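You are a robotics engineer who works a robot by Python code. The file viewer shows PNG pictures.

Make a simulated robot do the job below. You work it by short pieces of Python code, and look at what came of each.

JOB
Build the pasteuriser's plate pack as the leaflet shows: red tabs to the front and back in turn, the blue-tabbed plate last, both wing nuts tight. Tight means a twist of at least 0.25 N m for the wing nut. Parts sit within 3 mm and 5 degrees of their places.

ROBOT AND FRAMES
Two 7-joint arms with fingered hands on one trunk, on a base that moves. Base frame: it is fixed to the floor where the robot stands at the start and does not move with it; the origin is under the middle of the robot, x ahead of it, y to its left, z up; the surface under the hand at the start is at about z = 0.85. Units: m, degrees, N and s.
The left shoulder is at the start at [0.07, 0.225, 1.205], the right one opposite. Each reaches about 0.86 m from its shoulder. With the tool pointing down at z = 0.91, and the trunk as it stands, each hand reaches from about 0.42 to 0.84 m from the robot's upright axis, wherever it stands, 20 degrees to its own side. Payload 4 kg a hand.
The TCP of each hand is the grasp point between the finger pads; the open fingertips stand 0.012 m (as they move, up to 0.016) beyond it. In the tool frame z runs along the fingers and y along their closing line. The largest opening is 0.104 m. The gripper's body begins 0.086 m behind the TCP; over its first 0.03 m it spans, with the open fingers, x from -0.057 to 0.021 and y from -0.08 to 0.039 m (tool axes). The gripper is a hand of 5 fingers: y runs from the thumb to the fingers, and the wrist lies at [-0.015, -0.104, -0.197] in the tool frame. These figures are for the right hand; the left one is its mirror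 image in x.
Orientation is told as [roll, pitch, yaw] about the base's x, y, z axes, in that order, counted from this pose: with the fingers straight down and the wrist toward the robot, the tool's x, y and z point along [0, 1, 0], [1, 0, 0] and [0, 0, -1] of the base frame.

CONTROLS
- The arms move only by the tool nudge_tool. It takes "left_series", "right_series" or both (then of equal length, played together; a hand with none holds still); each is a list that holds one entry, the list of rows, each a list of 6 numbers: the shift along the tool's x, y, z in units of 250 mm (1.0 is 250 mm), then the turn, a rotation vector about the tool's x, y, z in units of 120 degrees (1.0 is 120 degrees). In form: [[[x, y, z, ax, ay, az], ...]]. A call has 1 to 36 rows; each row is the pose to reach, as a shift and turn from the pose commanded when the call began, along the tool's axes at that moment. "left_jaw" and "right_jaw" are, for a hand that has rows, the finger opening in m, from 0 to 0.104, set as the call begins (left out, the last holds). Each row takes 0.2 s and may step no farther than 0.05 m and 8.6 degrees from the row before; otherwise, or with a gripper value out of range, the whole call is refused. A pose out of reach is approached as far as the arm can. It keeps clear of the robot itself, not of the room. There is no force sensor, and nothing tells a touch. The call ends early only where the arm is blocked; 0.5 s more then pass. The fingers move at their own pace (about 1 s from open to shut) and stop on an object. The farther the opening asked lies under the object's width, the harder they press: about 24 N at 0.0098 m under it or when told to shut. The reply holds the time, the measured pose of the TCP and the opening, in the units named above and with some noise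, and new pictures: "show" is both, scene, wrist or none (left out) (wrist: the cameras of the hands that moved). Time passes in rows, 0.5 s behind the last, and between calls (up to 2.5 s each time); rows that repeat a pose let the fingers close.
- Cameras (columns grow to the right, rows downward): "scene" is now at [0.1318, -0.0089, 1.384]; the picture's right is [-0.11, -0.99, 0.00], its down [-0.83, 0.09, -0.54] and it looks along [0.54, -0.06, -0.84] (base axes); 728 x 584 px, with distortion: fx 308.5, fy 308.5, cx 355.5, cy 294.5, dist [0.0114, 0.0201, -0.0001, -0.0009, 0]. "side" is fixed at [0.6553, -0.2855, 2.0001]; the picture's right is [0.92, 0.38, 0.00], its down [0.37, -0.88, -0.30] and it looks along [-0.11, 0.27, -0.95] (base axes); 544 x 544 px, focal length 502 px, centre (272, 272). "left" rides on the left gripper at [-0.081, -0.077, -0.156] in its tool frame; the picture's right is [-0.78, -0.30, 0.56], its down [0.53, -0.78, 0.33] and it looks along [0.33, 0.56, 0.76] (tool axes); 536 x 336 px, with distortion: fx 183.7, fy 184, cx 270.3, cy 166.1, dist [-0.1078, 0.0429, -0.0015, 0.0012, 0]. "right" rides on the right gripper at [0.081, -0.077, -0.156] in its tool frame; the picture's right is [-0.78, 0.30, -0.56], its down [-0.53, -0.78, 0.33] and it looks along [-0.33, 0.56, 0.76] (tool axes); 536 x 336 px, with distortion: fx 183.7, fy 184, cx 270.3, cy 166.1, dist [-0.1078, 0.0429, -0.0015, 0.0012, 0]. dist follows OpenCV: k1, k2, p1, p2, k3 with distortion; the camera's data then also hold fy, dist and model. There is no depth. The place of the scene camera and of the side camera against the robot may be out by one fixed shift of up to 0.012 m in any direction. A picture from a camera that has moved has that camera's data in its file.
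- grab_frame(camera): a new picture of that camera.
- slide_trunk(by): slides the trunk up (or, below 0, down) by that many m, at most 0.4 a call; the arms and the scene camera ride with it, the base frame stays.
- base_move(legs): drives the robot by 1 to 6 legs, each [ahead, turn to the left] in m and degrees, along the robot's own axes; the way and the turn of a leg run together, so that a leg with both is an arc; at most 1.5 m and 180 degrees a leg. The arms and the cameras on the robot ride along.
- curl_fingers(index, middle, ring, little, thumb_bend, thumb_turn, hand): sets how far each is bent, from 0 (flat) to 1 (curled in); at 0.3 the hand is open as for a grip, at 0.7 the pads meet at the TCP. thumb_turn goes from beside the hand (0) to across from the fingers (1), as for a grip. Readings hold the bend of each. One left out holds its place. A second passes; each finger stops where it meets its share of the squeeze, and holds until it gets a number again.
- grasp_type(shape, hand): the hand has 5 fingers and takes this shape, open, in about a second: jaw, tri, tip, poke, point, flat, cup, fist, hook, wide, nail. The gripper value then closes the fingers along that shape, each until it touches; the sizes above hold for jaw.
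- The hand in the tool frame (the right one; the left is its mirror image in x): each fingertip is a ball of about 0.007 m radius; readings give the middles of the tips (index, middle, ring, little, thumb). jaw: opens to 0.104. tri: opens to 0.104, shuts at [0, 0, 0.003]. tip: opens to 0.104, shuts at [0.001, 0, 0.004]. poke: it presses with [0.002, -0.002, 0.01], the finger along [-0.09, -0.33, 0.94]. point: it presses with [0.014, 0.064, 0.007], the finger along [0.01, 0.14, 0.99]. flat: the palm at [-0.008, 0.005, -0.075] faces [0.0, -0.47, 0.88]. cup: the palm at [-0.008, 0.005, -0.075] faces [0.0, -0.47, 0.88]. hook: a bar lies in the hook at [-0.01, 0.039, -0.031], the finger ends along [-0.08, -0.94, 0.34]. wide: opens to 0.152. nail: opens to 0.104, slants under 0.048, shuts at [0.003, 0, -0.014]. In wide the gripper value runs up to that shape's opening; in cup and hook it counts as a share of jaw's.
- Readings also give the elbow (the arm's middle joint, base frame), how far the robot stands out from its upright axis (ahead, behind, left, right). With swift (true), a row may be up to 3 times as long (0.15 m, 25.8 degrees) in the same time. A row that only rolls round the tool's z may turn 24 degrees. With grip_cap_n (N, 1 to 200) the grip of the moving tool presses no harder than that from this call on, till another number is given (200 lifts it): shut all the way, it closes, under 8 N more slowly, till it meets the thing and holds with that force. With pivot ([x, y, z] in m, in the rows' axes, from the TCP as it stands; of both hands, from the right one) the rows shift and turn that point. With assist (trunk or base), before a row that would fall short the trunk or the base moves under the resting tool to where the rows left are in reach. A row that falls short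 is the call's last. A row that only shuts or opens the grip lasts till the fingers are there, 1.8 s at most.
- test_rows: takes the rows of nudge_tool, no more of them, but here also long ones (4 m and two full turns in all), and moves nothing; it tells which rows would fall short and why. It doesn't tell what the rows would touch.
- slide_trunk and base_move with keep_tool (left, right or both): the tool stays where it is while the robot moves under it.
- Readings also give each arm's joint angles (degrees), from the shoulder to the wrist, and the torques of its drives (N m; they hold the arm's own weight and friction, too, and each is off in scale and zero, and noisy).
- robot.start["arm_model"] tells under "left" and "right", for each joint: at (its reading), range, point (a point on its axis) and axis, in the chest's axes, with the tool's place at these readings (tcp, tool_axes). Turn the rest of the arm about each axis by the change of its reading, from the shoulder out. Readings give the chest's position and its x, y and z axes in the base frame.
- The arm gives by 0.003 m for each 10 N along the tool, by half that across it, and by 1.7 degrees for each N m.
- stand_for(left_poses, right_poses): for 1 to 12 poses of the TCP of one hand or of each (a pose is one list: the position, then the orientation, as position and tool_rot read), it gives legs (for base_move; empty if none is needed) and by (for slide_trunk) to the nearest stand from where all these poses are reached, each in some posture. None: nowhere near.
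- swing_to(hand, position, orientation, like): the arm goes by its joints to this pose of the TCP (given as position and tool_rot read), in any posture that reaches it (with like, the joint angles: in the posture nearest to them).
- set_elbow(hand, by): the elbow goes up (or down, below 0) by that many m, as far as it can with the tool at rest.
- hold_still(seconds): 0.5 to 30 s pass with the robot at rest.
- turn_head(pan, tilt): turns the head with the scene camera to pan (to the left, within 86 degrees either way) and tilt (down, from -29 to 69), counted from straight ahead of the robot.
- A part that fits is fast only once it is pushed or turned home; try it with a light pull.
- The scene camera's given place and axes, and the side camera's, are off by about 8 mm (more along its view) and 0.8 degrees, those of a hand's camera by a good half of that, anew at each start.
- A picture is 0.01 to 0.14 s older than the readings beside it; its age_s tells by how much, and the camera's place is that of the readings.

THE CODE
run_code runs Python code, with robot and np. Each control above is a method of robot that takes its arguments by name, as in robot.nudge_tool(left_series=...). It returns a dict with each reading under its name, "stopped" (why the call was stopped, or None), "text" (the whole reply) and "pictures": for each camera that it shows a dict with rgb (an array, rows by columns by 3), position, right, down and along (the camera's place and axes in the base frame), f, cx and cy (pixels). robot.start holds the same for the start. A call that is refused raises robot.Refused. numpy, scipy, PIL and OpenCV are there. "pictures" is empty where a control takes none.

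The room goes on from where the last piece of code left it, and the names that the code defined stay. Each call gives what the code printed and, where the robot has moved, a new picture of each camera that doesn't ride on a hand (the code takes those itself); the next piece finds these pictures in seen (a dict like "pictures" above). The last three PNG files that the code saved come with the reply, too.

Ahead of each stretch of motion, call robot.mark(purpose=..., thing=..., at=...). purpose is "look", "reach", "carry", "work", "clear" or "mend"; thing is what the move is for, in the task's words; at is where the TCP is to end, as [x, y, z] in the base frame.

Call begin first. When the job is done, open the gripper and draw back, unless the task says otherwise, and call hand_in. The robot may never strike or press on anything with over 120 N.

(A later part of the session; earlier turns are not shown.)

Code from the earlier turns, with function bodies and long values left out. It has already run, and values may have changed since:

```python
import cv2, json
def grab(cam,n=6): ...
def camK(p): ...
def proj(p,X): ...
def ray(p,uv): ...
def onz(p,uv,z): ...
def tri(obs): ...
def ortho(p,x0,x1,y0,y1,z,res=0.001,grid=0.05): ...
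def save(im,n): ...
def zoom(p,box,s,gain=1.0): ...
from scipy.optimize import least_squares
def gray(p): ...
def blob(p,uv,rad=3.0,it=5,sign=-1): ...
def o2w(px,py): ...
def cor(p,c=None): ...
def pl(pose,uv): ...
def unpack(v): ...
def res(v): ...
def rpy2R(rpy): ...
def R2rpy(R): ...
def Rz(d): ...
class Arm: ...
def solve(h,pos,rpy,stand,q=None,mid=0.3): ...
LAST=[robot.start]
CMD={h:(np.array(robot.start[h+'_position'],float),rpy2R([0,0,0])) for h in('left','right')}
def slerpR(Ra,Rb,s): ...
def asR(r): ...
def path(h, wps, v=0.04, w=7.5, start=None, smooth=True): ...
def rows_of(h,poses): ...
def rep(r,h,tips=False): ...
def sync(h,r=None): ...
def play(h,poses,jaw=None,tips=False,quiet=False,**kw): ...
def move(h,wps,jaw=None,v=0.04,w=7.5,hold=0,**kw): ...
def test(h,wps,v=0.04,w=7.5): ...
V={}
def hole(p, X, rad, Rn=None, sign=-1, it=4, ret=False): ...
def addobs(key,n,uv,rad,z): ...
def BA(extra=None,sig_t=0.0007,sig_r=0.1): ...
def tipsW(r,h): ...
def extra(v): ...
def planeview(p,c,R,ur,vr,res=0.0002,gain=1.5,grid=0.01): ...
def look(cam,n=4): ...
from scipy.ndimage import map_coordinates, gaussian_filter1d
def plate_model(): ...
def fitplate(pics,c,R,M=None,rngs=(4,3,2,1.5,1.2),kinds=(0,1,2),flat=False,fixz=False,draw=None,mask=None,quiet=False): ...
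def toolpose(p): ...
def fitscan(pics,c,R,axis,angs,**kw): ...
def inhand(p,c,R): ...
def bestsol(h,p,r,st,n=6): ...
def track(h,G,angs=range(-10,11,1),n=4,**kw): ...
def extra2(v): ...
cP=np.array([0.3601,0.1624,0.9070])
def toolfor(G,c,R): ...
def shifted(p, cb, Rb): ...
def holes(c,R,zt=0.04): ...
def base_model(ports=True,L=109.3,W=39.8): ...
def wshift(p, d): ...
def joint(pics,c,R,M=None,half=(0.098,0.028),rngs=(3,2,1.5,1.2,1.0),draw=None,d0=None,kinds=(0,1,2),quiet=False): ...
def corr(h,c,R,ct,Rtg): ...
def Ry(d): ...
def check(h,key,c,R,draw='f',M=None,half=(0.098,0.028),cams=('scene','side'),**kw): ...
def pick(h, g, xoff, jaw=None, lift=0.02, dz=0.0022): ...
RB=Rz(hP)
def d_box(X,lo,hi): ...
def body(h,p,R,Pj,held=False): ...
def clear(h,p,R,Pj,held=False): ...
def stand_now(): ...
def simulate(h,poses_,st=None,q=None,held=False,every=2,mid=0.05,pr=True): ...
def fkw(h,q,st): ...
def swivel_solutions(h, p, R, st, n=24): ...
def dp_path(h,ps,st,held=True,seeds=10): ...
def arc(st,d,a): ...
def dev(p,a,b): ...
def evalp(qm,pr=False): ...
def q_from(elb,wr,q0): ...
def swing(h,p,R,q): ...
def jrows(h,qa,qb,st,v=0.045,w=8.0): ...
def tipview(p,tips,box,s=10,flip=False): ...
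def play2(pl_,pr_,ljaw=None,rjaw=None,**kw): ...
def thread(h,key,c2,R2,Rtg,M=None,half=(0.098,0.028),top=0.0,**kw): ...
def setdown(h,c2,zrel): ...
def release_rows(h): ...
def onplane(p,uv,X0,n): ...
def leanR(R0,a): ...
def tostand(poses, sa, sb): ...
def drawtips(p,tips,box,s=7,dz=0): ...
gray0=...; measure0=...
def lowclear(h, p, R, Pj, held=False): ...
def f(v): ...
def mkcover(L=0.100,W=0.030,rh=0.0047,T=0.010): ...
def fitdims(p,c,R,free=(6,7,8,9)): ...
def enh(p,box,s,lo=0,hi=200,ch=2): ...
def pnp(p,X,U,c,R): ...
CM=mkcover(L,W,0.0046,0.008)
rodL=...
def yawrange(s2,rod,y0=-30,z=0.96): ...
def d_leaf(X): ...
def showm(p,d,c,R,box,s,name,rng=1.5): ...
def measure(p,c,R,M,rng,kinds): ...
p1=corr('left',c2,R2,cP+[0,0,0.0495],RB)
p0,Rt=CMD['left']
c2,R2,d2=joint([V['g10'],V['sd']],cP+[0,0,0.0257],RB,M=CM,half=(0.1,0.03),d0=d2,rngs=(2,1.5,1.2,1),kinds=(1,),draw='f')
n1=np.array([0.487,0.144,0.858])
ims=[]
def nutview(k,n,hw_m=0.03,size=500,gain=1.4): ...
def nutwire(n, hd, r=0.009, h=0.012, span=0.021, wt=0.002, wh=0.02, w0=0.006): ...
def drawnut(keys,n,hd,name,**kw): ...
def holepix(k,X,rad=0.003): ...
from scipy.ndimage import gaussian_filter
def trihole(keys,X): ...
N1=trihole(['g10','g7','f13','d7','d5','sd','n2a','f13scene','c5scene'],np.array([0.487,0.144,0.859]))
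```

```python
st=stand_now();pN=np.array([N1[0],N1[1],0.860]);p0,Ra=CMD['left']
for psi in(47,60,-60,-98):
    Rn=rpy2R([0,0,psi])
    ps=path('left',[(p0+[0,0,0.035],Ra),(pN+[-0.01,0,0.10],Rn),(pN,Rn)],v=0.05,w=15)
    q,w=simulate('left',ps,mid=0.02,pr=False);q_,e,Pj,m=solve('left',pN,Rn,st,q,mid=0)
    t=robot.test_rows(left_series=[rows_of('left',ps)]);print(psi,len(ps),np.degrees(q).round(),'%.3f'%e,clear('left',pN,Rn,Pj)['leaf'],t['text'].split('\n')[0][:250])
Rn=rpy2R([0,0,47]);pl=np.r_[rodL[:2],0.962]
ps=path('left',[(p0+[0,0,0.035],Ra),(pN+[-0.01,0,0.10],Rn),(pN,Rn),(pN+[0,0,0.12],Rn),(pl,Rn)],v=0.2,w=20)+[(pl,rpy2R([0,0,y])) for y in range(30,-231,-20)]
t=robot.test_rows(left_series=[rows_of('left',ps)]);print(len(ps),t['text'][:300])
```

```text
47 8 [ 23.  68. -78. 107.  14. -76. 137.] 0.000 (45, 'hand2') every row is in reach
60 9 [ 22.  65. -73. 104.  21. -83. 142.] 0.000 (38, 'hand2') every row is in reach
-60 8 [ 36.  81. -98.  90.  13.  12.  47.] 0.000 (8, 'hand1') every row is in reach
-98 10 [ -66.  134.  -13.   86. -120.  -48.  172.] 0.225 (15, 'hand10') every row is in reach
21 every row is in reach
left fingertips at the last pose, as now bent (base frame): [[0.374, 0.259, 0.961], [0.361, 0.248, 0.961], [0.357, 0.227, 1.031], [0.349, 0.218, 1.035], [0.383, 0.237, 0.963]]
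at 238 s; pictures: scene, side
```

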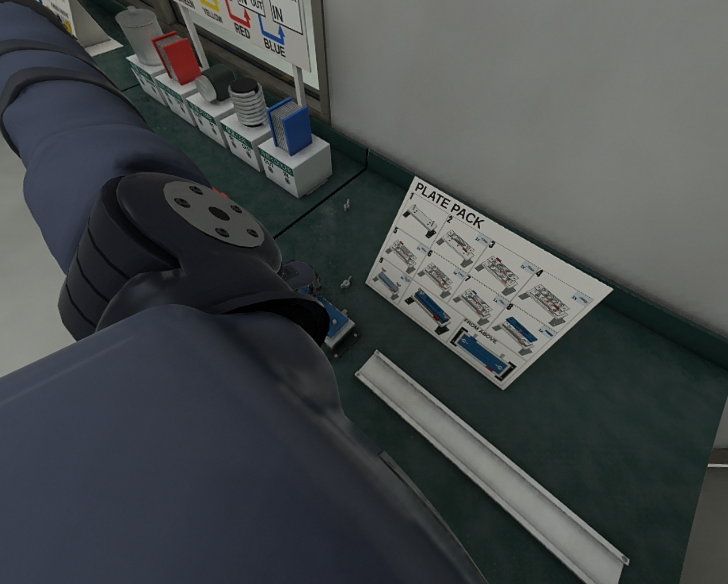

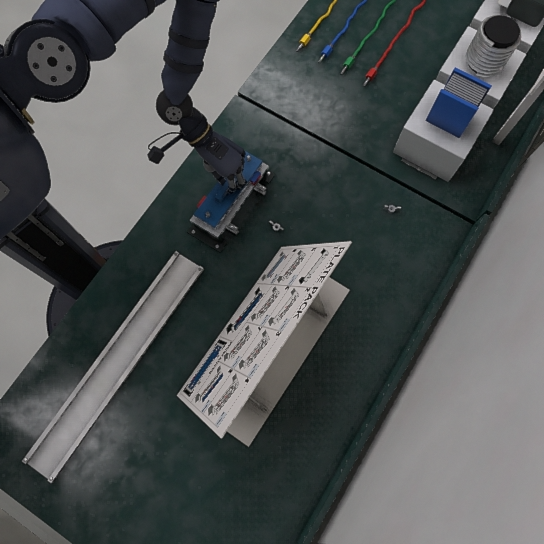

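```python
robot.mark(purpose='clear',thing='cover',at=[0.36,0.16,0.99])
p0,Ra=CMD['left'];Rn=rpy2R([0,0,50])
r=play('left',[(p0+[0,0,0.003],Ra),(p0+[0,0,0.007],Ra),(p0+[0,0,0.02],Ra),(p0+[0,0,0.04],Ra)],jaw=0.032)
V['g11']=look('left',6);V['sd']=look('side',8)
c2,R2,d2=joint([V['g11'],V['sd']],cP+[0,0,0.029],RB,M=CM,half=(0.1,0.03),d0=d2,rngs=(2,1.5,1.2,1),kinds=(1,),draw='f')
robot.mark(purpose='reach',thing='first wing nut',at=[float(x) for x in pN])
r=move('left',[((0.455,0.147,0.985),[0,0,30]),(pN+[0,0,0.065],Rn)],v=0.03,w=7.5)
r=robot.grasp_type(shape='tip',hand='left');LAST[0]=r
r=move('left',[(pN+[0,0,0.035],Rn)],v=0.008,jaw=0.034,tips=True)
V['n1']=look('left',6)
drawnut(['n1'],[N1[0],N1[1],0.847],-8,'n.png',r=0.0093,span=0.02)
```

```text
t 239.8 left pos [0.3583 0.1593 0.9885] rot [-0.1, -4.5, -10.3] gap 0.0311 err mm [-1.5 -0.5  3. ] deg [ 0.2 -0.2  0.1] stopped None
   q [41.9, 105.3, -121.8, 137.3, -42.9, -48.2, 127.3] elbow [0.2414, 0.3666, 1.4362] chest [0.0079, -0.1306, 1.3895] tq [1.03, 7.95, 0.95, 1.94, -0.52, -0.32, 0.0]
   left (86, 0.1, 98, 0.15) [ 1.3  0.7 -1.6] [ 0.01 -0.01 -0.03]
   side (81, 0.1, 48, 0.15) [0.2 0.9 0.1] [-0.    0.   -0.01]
joint c [0.3612 0.1627 0.9365] heading 79.74 u-slope 0.18 v-slope 6.31
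  left hole (along+left, across+front, above tip): [  0.5  -1.9 -10.2]  right hole: [  0.5  -0.2 -10.8]
t 242.8 left pos [0.4895 0.1425 0.9281] rot [-0.3, -0.3, 50.0] gap 0.031 err mm [0.2 0.4 3.1] deg [ 0.  -0.4 -0. ] stopped None
   q [51.2, 75.3, -103.2, 118.1, 23.3, -80.6, 142.5] elbow [0.3567, 0.308, 1.3225] chest [0.0074, -0.1306, 1.3895] tq [7.64, 6.26, 3.35, 1.22, -0.46, -0.52, -0.03]
t 245.1 left pos [0.4898 0.1446 0.8976] rot [-0.3, -0.3, 50.0] gap 0.0338 err mm [0.5 2.5 2.6] deg [ 0.  -0.4 -0. ] stopped None
   q [51.5, 71.8, -107.5, 113.5, 21.7, -77.8, 145.8] elbow [0.3676, 0.2975, 1.3081] chest [0.0087, -0.1306, 1.3887] tq [7.24, 5.75, 3.04, 1.2, -0.43, -0.5, -0.04]
   bend [0.58, 0.93, 0.95, 0.97, 0.58, 1.0] tips [[-0.0011, 0.0223, 0.0039], [0.0096, -0.004, -0.0478], [0.0249, -0.0068, -0.0567], [0.0355, -0.0079, -0.0619], [-0.0015, -0.0219, 0.0016]]
at 245 s; pictures: scene, side, f0.png, f1.png, n.png
```

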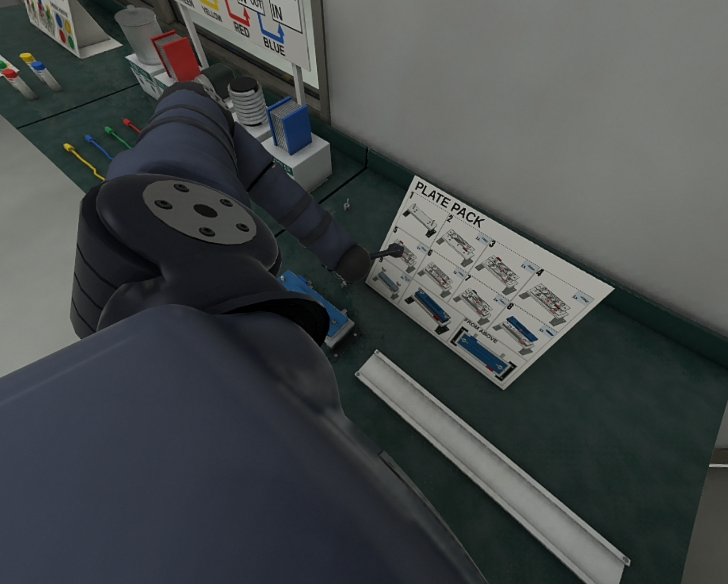

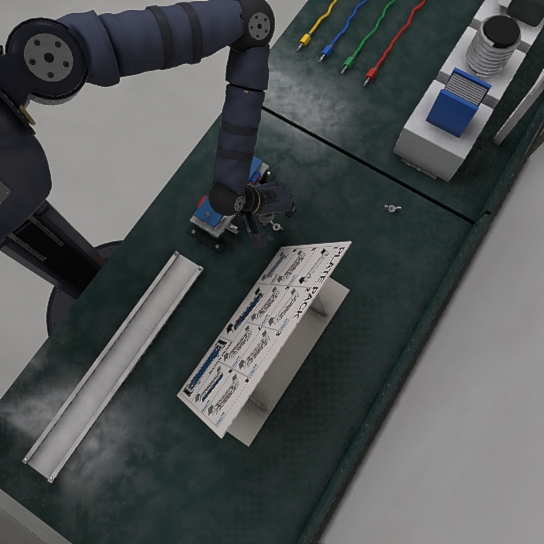

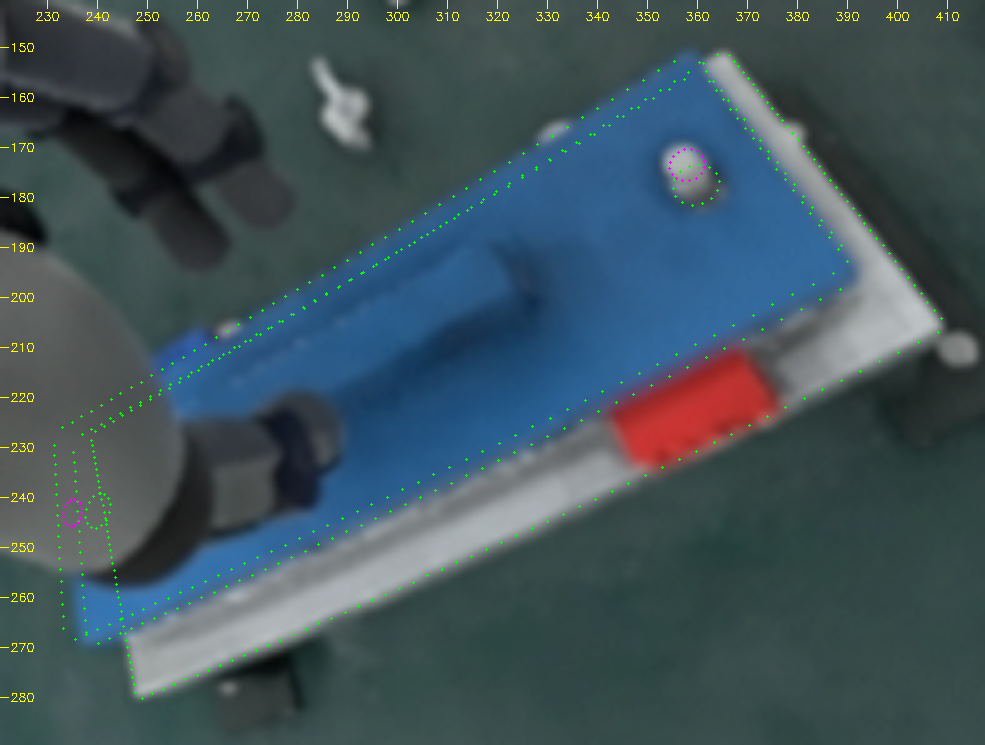

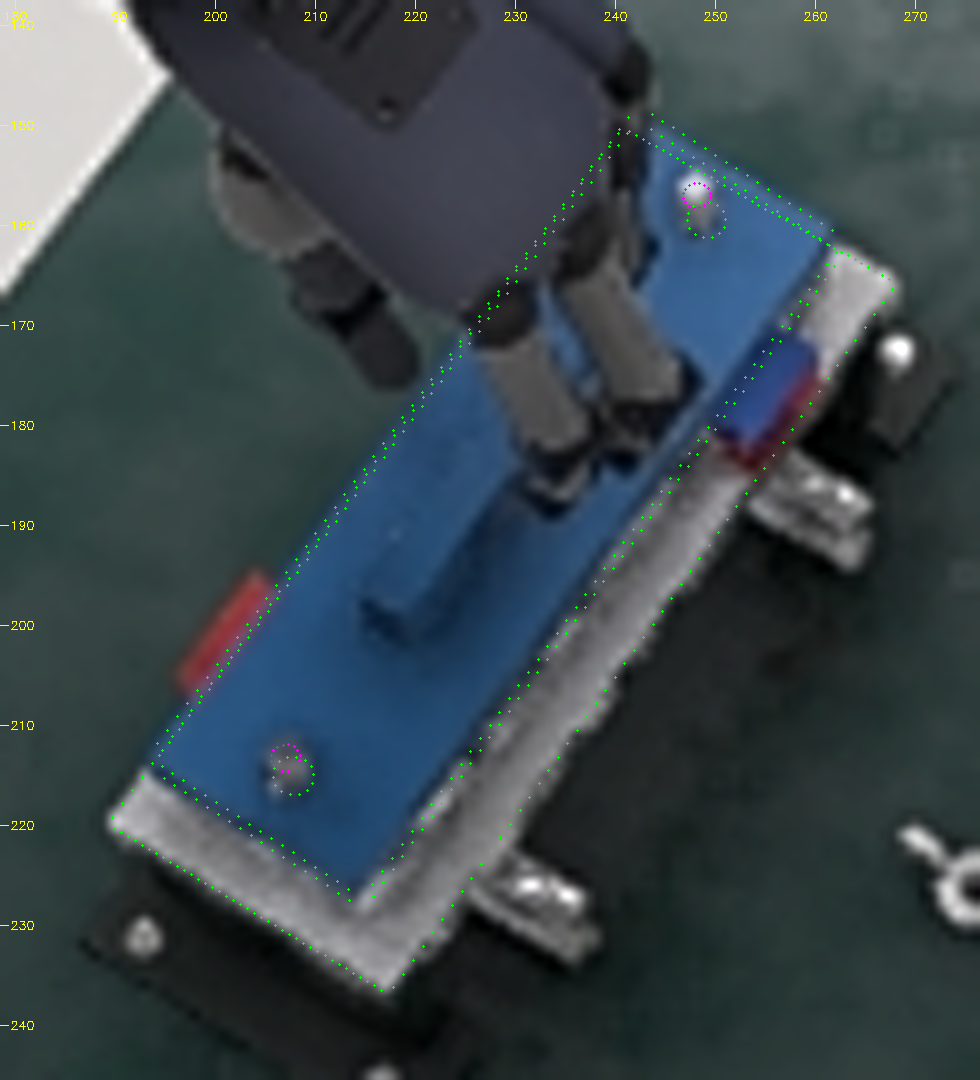

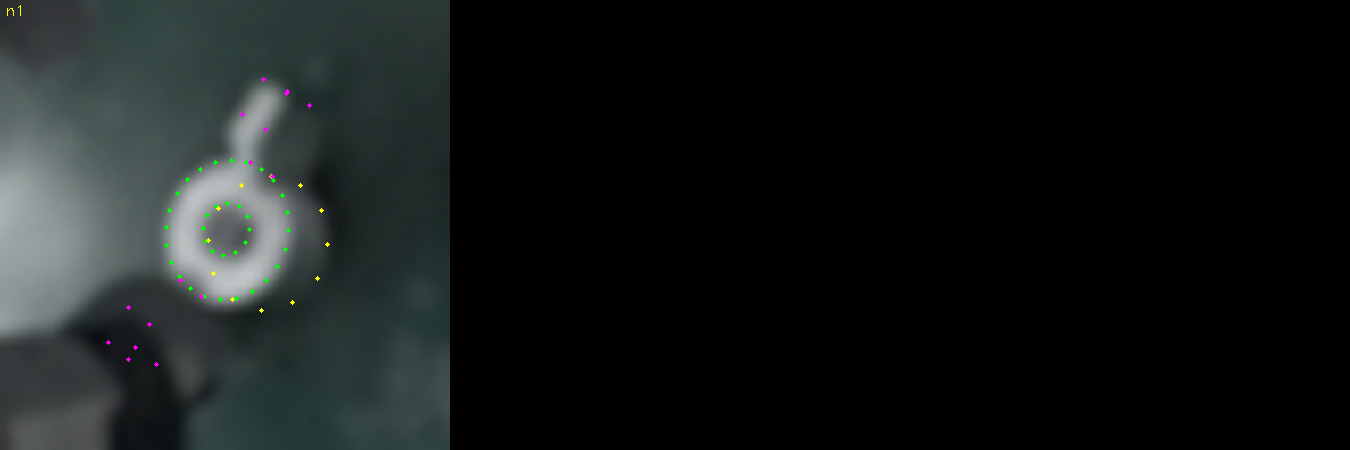

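```python
def mknut(r=0.0095,rh=0.0037):
    P=[];N=[];K=[]
    for a in np.linspace(0,2*np.pi,36,endpoint=False):
        if abs(np.sin(a))>0.4: P.append((r*np.cos(a),r*np.sin(a),0));N.append((np.cos(a),np.sin(a),0));K.append(1)
    for a in np.linspace(0,2*np.pi,20,endpoint=False): P.append((rh*np.cos(a),rh*np.sin(a),0));N.append((-np.cos(a),-np.sin(a),0));K.append(2)
    return (np.array(P,float),np.array(N,float),np.array(K))
NM=mknut()
def fitnut(pics,c,R,fixz=True,rngs=(2.5,1.5,1.2),quiet=False):
    c=np.array(c,float)
    for rng in rngs:
        ms=[measure0(p,c,R,NM,rng,(1,2)) for p in pics]
        D=[(cor(p),NM[0][[m[0] for m in mm]],np.array([m[1] for m in mm]),np.array([m[2] for m in mm])) for p,mm in zip(pics,ms) if mm]
        def f(v): return np.r_[np.concatenate([((proj(q,c+v+X@R.T)-u)*n).sum(1) for q,X,u,n in D]),v[2]*(1e5 if fixz else 1)]
        s=least_squares(f,np.zeros(3),loss='cauchy',f_scale=0.3,x_scale=1e-3);c=c+s.x
    if not quiet: print('nut',c.round(4),[len(m) for m in ms],'med %.2f'%np.median(abs(s.fun)))
    return c
c=fitnut([V['n1']],N1,Rz(-8));c_=fitnut([V['n1']],N1,Rz(-8),False)
g=inhand(V['n1'],c,Rz(-8));print(g[0]*1000)
p0,Rt=CMD['left'];p1=p0+Rt@np.array([g[0][0]+0.0012,g[0][1],0]);p1[2]=0.8575;print(p1)
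r=move('left',[(p1+[0,0,0.012],None,0.013),(p1,None,0.005)],tips=True)
V['n2']=look('left',6);c=fitnut([V['n2']],c,Rz(-8));g=inhand(V['n2'],c,Rz(-8));print(g[0]*1000)
drawnut(['n2'],c-[0,0,0.012],-8,'n.png',r=0.0095,span=0.02)
```

```text
nut [0.489  0.1417 0.8592] [46] med 0.11
nut [0.4888 0.1436 0.8558] [46] med 0.10
[ 0.1136969  -1.74382215 36.88906881]
[0.48720738 0.14165621 0.8575    ]
t 246.3 left pos [0.4881 0.1423 0.8628] rot [-0.2, -0.4, 49.9] gap 0.0306 err mm [0.9 0.6 5.3] deg [ 0.2 -0.4 -0.1] stopped None
   q [47.8, 67.4, -107.7, 107.3, 19.9, -75.1, 148.5] elbow [0.3713, 0.281, 1.2834] chest [0.0084, -0.1307, 1.3888] tq [6.65, 6.28, 1.89, 0.51, -0.15, -0.13, -0.03]
   bend [0.56, 0.93, 0.95, 0.96, 0.58, 1.0] tips [[-0.0002, 0.0246, 0.0043], [0.0089, -0.0042, -0.0467], [0.0249, -0.0068, -0.0567], [0.0354, -0.0076, -0.0615], [0.0008, -0.0249, 0.0022]]
nut [0.4885 0.1428 0.8592] [12] med 0.09
[0.91624476 0.94986978 3.35511988]
at 246 s; pictures: scene, side, n.png
```

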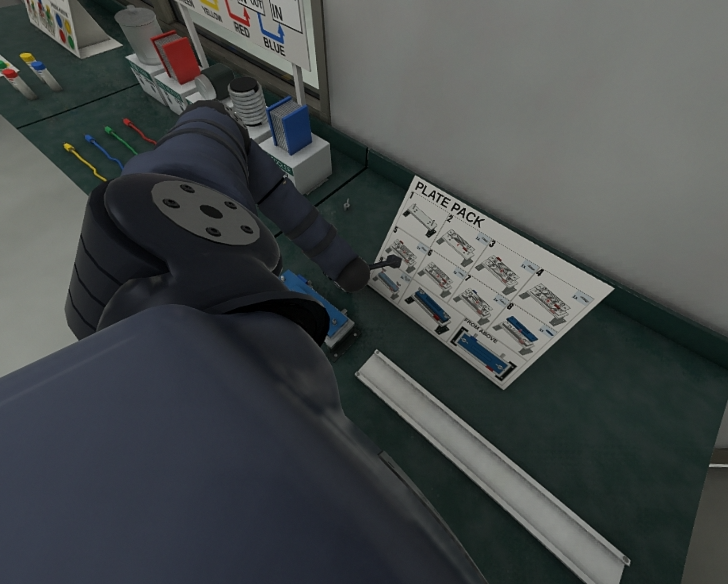

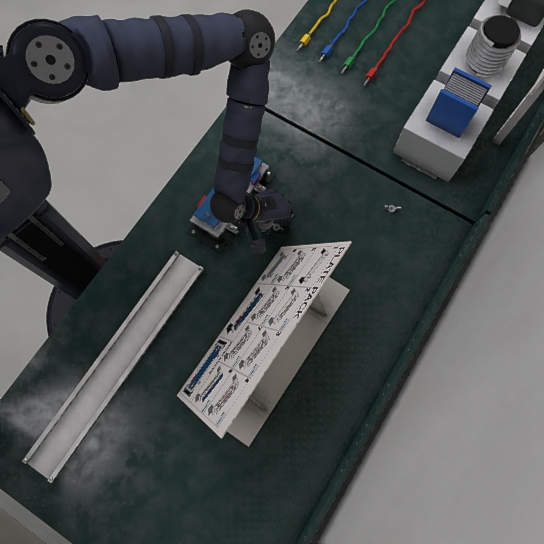

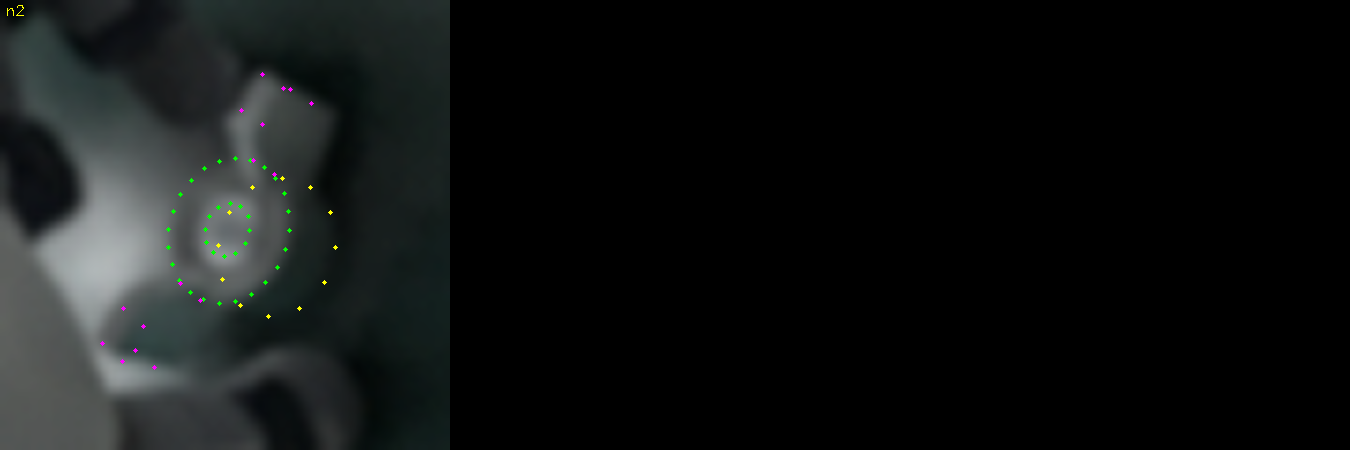

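```python
p0,Rt=CMD['left'];p1=p0+Rt@np.array([0.001,0.0005,0])+[0,0,0.0008]
r=move('left',[(p1,None)],jaw=0.0,hold=3,tips=True,grip_cap_n=12)
V['n3']=look('left',6)
if 0.009<r['left_finger_gap']<0.024:
    robot.mark(purpose='carry',thing='first wing nut',at=[float(rodL[0]),float(rodL[1]),0.962])
    r=move('left',[(p1+[0,0,0.012],None,0.006)],tips=True)
V['n4']=look('left',8)
save(np.hstack([zoom(V[k],(235,160,315,250),8,2.2) for k in('n3','n4')]),'z.png')
```

```text
t 247.6 left pos [0.4878 0.1451 0.8622] rot [-0.2, -0.6, 50.0] gap 0.0089 err mm [1.  2.4 3.9] deg [ 0.3 -0.5 -0. ] stopped None
   q [47.8, 67.5, -107.7, 107.4, 19.7, -75.2, 148.6] elbow [0.3752, 0.2798, 1.2883] chest [0.0083, -0.1305, 1.3887] tq [6.9, 4.99, 1.56, 1.43, -0.02, 0.02, -0.05]
   bend [0.64, 0.94, 0.97, 0.98, 0.65, 1.0] tips [[-0.0019, 0.0117, 0.0049], [0.0096, -0.0042, -0.0489], [0.025, -0.0076, -0.0582], [0.0364, -0.0086, -0.0637], [0.0, -0.0135, 0.0026]]
at 248 s; pictures: scene, side, z.png
```

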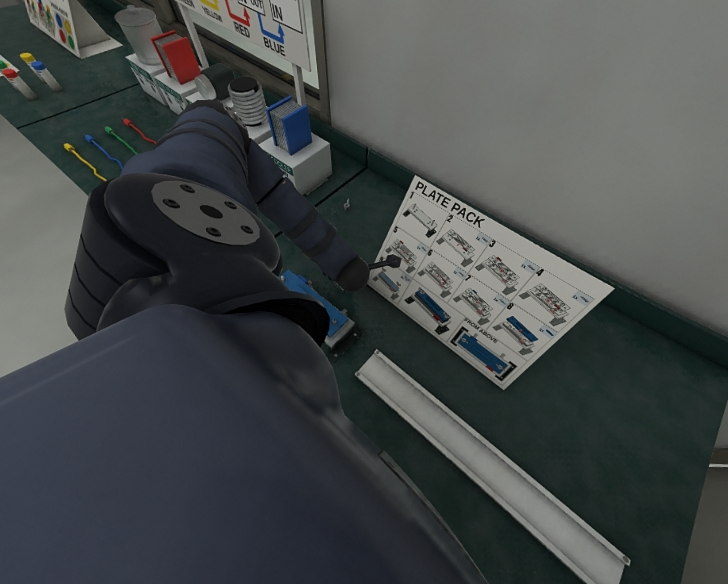

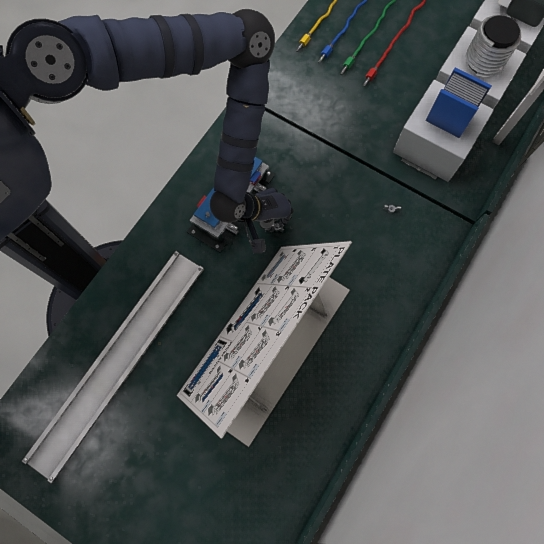

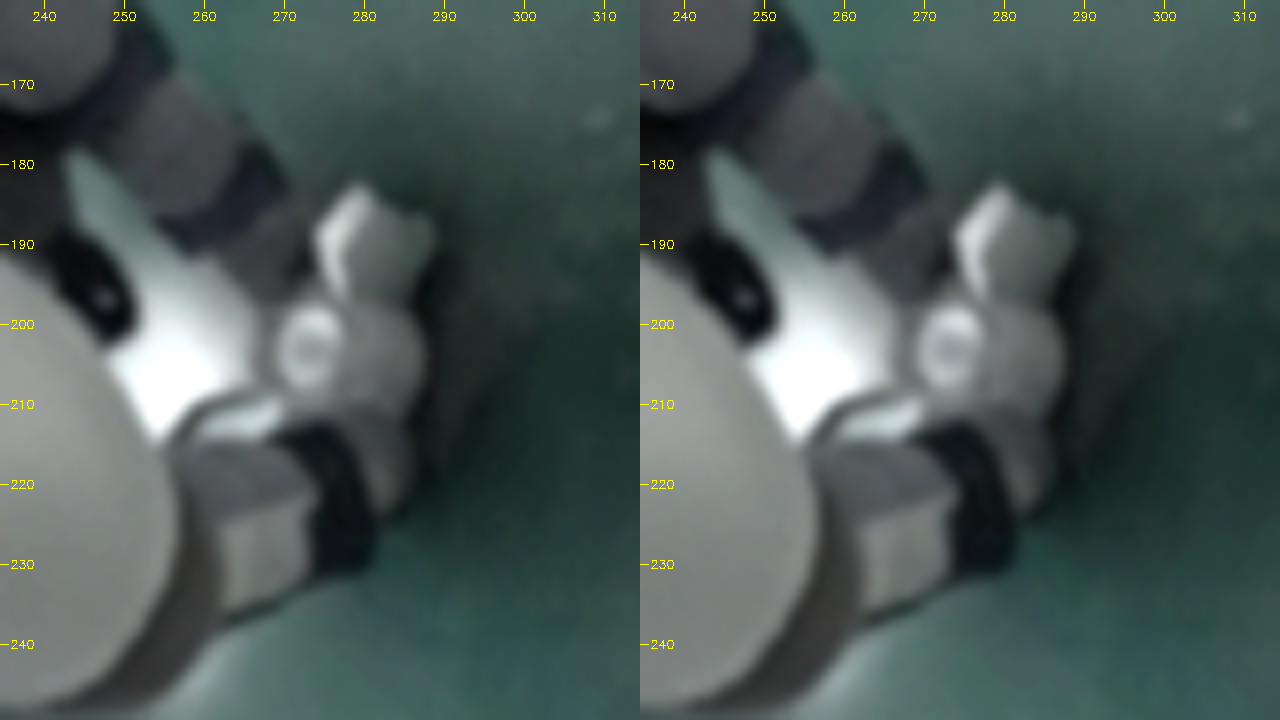

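```python
def ov(p,n,Rn,box=(250,172,300,228),s=14,gain=2.2,draw=True):
    im=zoom(p,box,s,gain)
    if draw:
        for X,col in zip(nutwire(np.array(n),Rn,r=0.0095,span=0.02),((0,255,0),(255,255,0),(255,0,255))):
            for a in proj(cor(p),X): cv2.circle(im,tuple(((a-box[:2]+.5)*s).astype(int).tolist()),2,col,-1)
    return im
nb=c-[0,0,0.012]
save(np.hstack([ov(V['n2'],nb,-8),ov(V['n4'],nb,-8)]),'z.png')
V['s']=look('scene',10);V['sd']=look('side',10)
save(np.hstack([zoom(V['s'],(325,255,385,315),10,2),zoom(V['sd'],(245,195,305,255),10,2)]),'z2.png')
```

```text
at 248 s; pictures: z.png, z2.png
```

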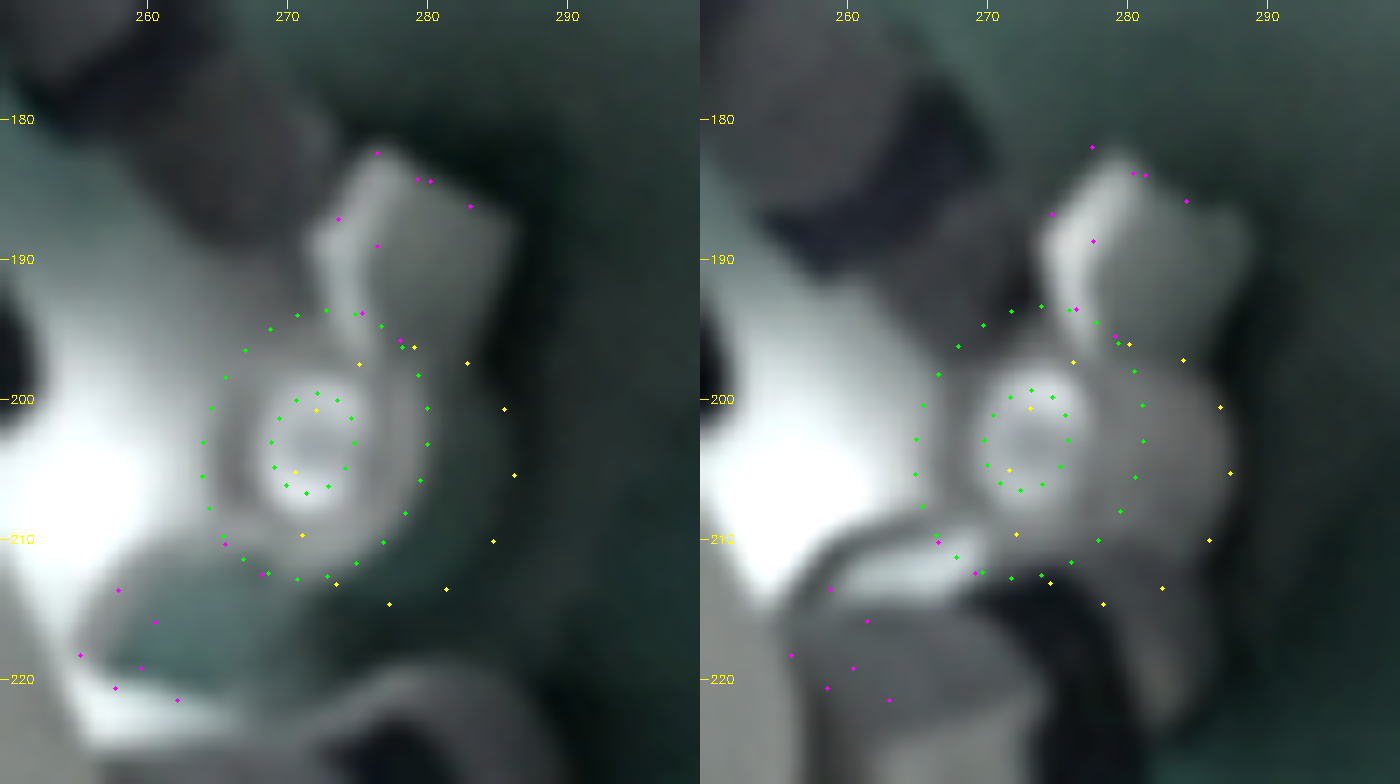

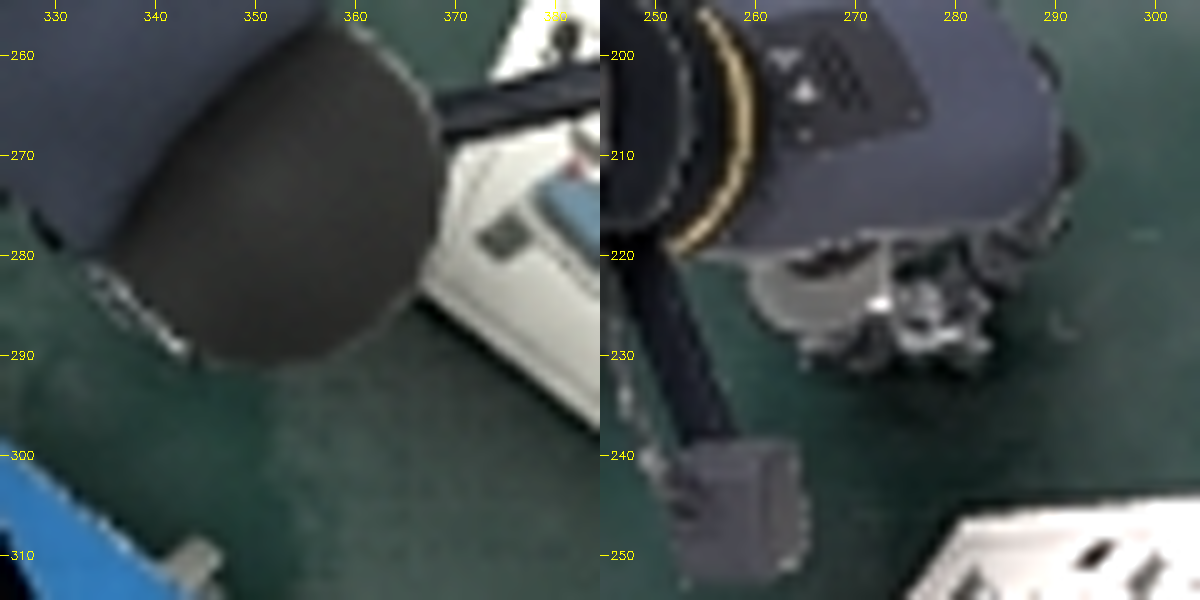

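```python
robot.mark(purpose='carry',thing='first wing nut',at=[float(rodL[0]),float(rodL[1]),0.962])
p1,Rt=CMD['left']
r=move('left',[(p1+[0,0,0.016],None,0.008)],tips=True)
V['n5']=look('left',8)
save(np.hstack([ov(V['n4'],nb,-8,draw=False),ov(V['n5'],nb,-8,draw=False)]),'z.png')
```

```text
t 248.5 left pos [0.4865 0.1434 0.8773] rot [-0.3, -0.4, 49.9] gap 0.0077 err mm [-0.3  0.7  3. ] deg [ 0.1 -0.5 -0.1] stopped None
   q [48.7, 69.6, -106.9, 110.3, 20.5, -76.4, 147.2] elbow [0.3687, 0.2853, 1.2963] chest [0.0085, -0.1308, 1.3887] tq [7.99, 6.45, 2.82, 1.41, -0.38, -0.53, -0.05]
   bend [0.65, 0.99, 1.0, 1.0, 0.66, 1.0] tips [[-0.0019, 0.0117, 0.0049], [0.0091, -0.0034, -0.057], [0.025, -0.0064, -0.0639], [0.0361, -0.007, -0.0703], [0.0, -0.0135, 0.0026]]
at 248 s; pictures: scene, side, z.png
```

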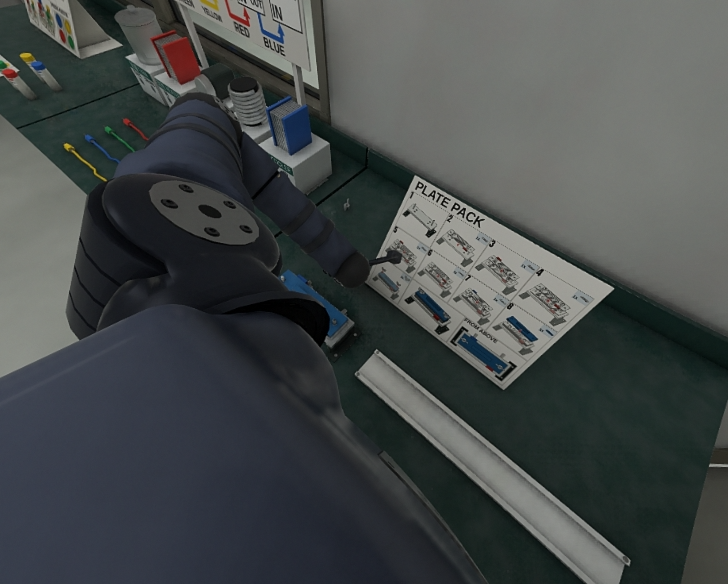

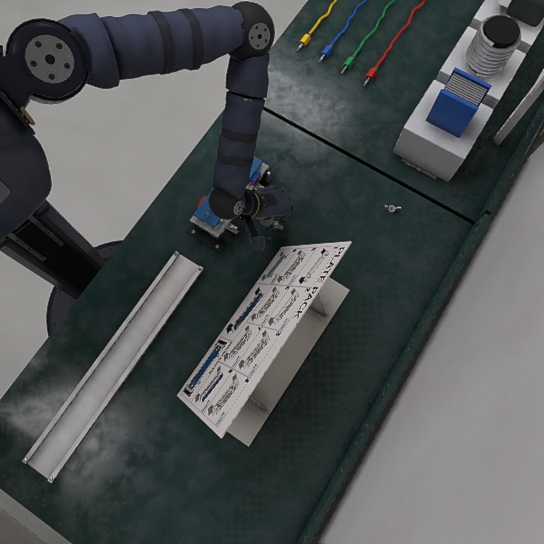

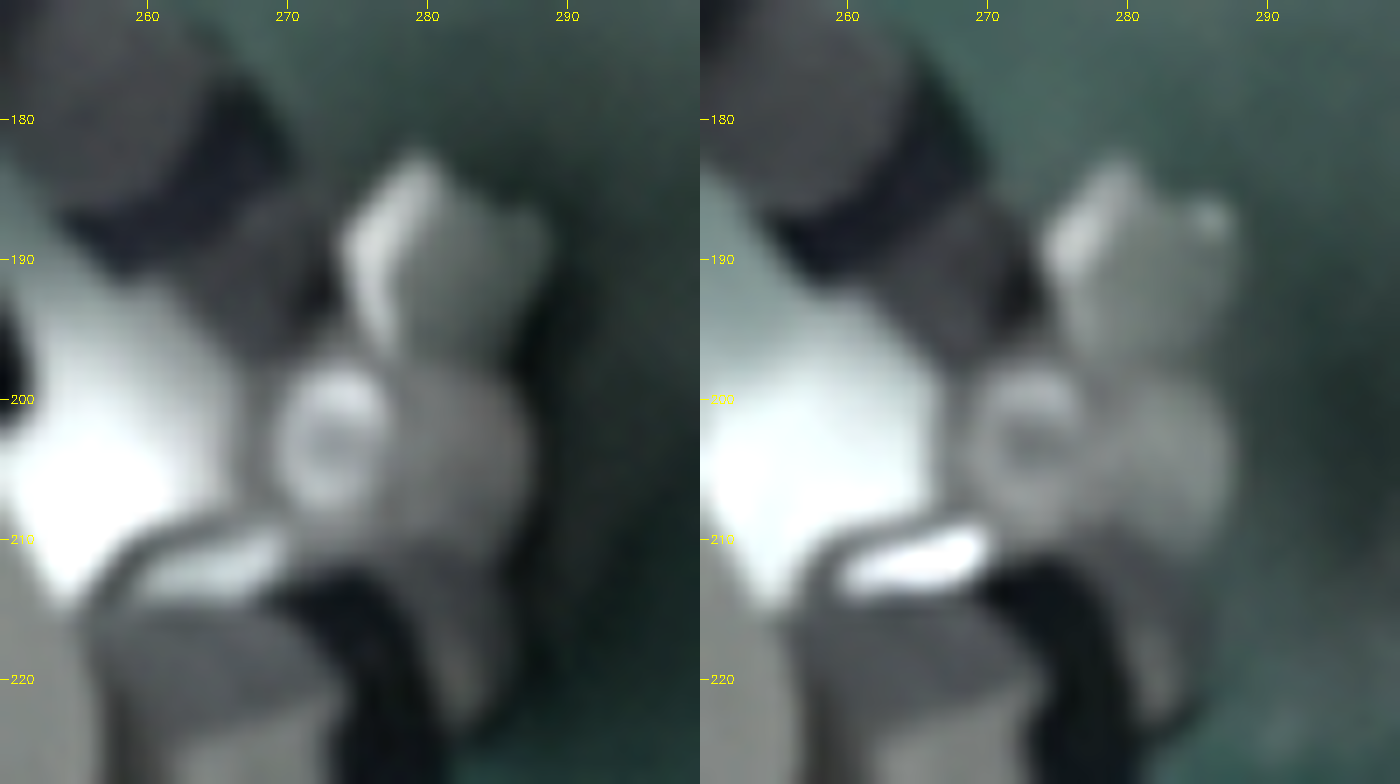

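```python
def rayz(p,u,ztool):
    q=cor(p);pt,Rt=toolpose(p)
    s=least_squares(lambda v:proj(q,(pt+Rt@np.r_[v,ztool])[None])[0]-u,[0,0],x_scale=1e-3);return np.r_[s.x,ztool]
for z in(0.001,0.0025,0.004): print(rayz(V['n5'],np.array([273.2,202.9]),z)*1000)
gN=rayz(V['n5'],np.array([273.2,202.9]),0.0025);Rt=CMD['left'][1]
pl=np.r_[rodL[:2],0.9485+0.008+0.012]-Rt@gN-[0,0,0.003];print(pl)
p1=CMD['left'][0]
wps=[(p1+[-0.005,0.01,0.07],None,0.03),((0.43,0.205,0.99),None,0.035),(pl+[0.004,-0.003,0.01],None,0.03),(pl,None,0.011)]
r=move('left',wps,tips=True)
V['n6']=look('left',8);V['sd']=look('side',10)
save(zoom(V['n6'],(200,130,360,290),6,1.5),'z.png');save(zoom(V['sd'],(220,125,290,195),12,1.6),'z2.png')
```

```text
[-1.84207403 -0.70535812  1.        ]
[-1.06845089  0.01364168  2.5       ]
[-0.29482774  0.73264148  4.        ]
[0.37359435 0.24686113 0.968     ]
t 251.2 left pos [0.374  0.2479 0.9693] rot [-0.3, -0.3, 50.0] gap 0.0077 err mm [0.4 1.  1.3] deg [ 0.  -0.4 -0. ] stopped None
   q [45.2, 100.8, -114.5, 134.1, 4.6, -70.4, 149.2] elbow [0.255, 0.3643, 1.4119] chest [0.0086, -0.1304, 1.3885] tq [1.34, 7.95, 1.51, 1.44, -0.28, -0.56, -0.08]
   bend [0.65, 1.0, 1.0, 1.0, 0.66, 1.0] tips [[-0.0019, 0.0117, 0.0049], [0.0092, -0.0017, -0.0588], [0.0249, -0.004, -0.0668], [0.0367, -0.0055, -0.0721], [0.0, -0.0135, 0.0026]]
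at 251 s; pictures: scene, side, z.png, z2.png
```

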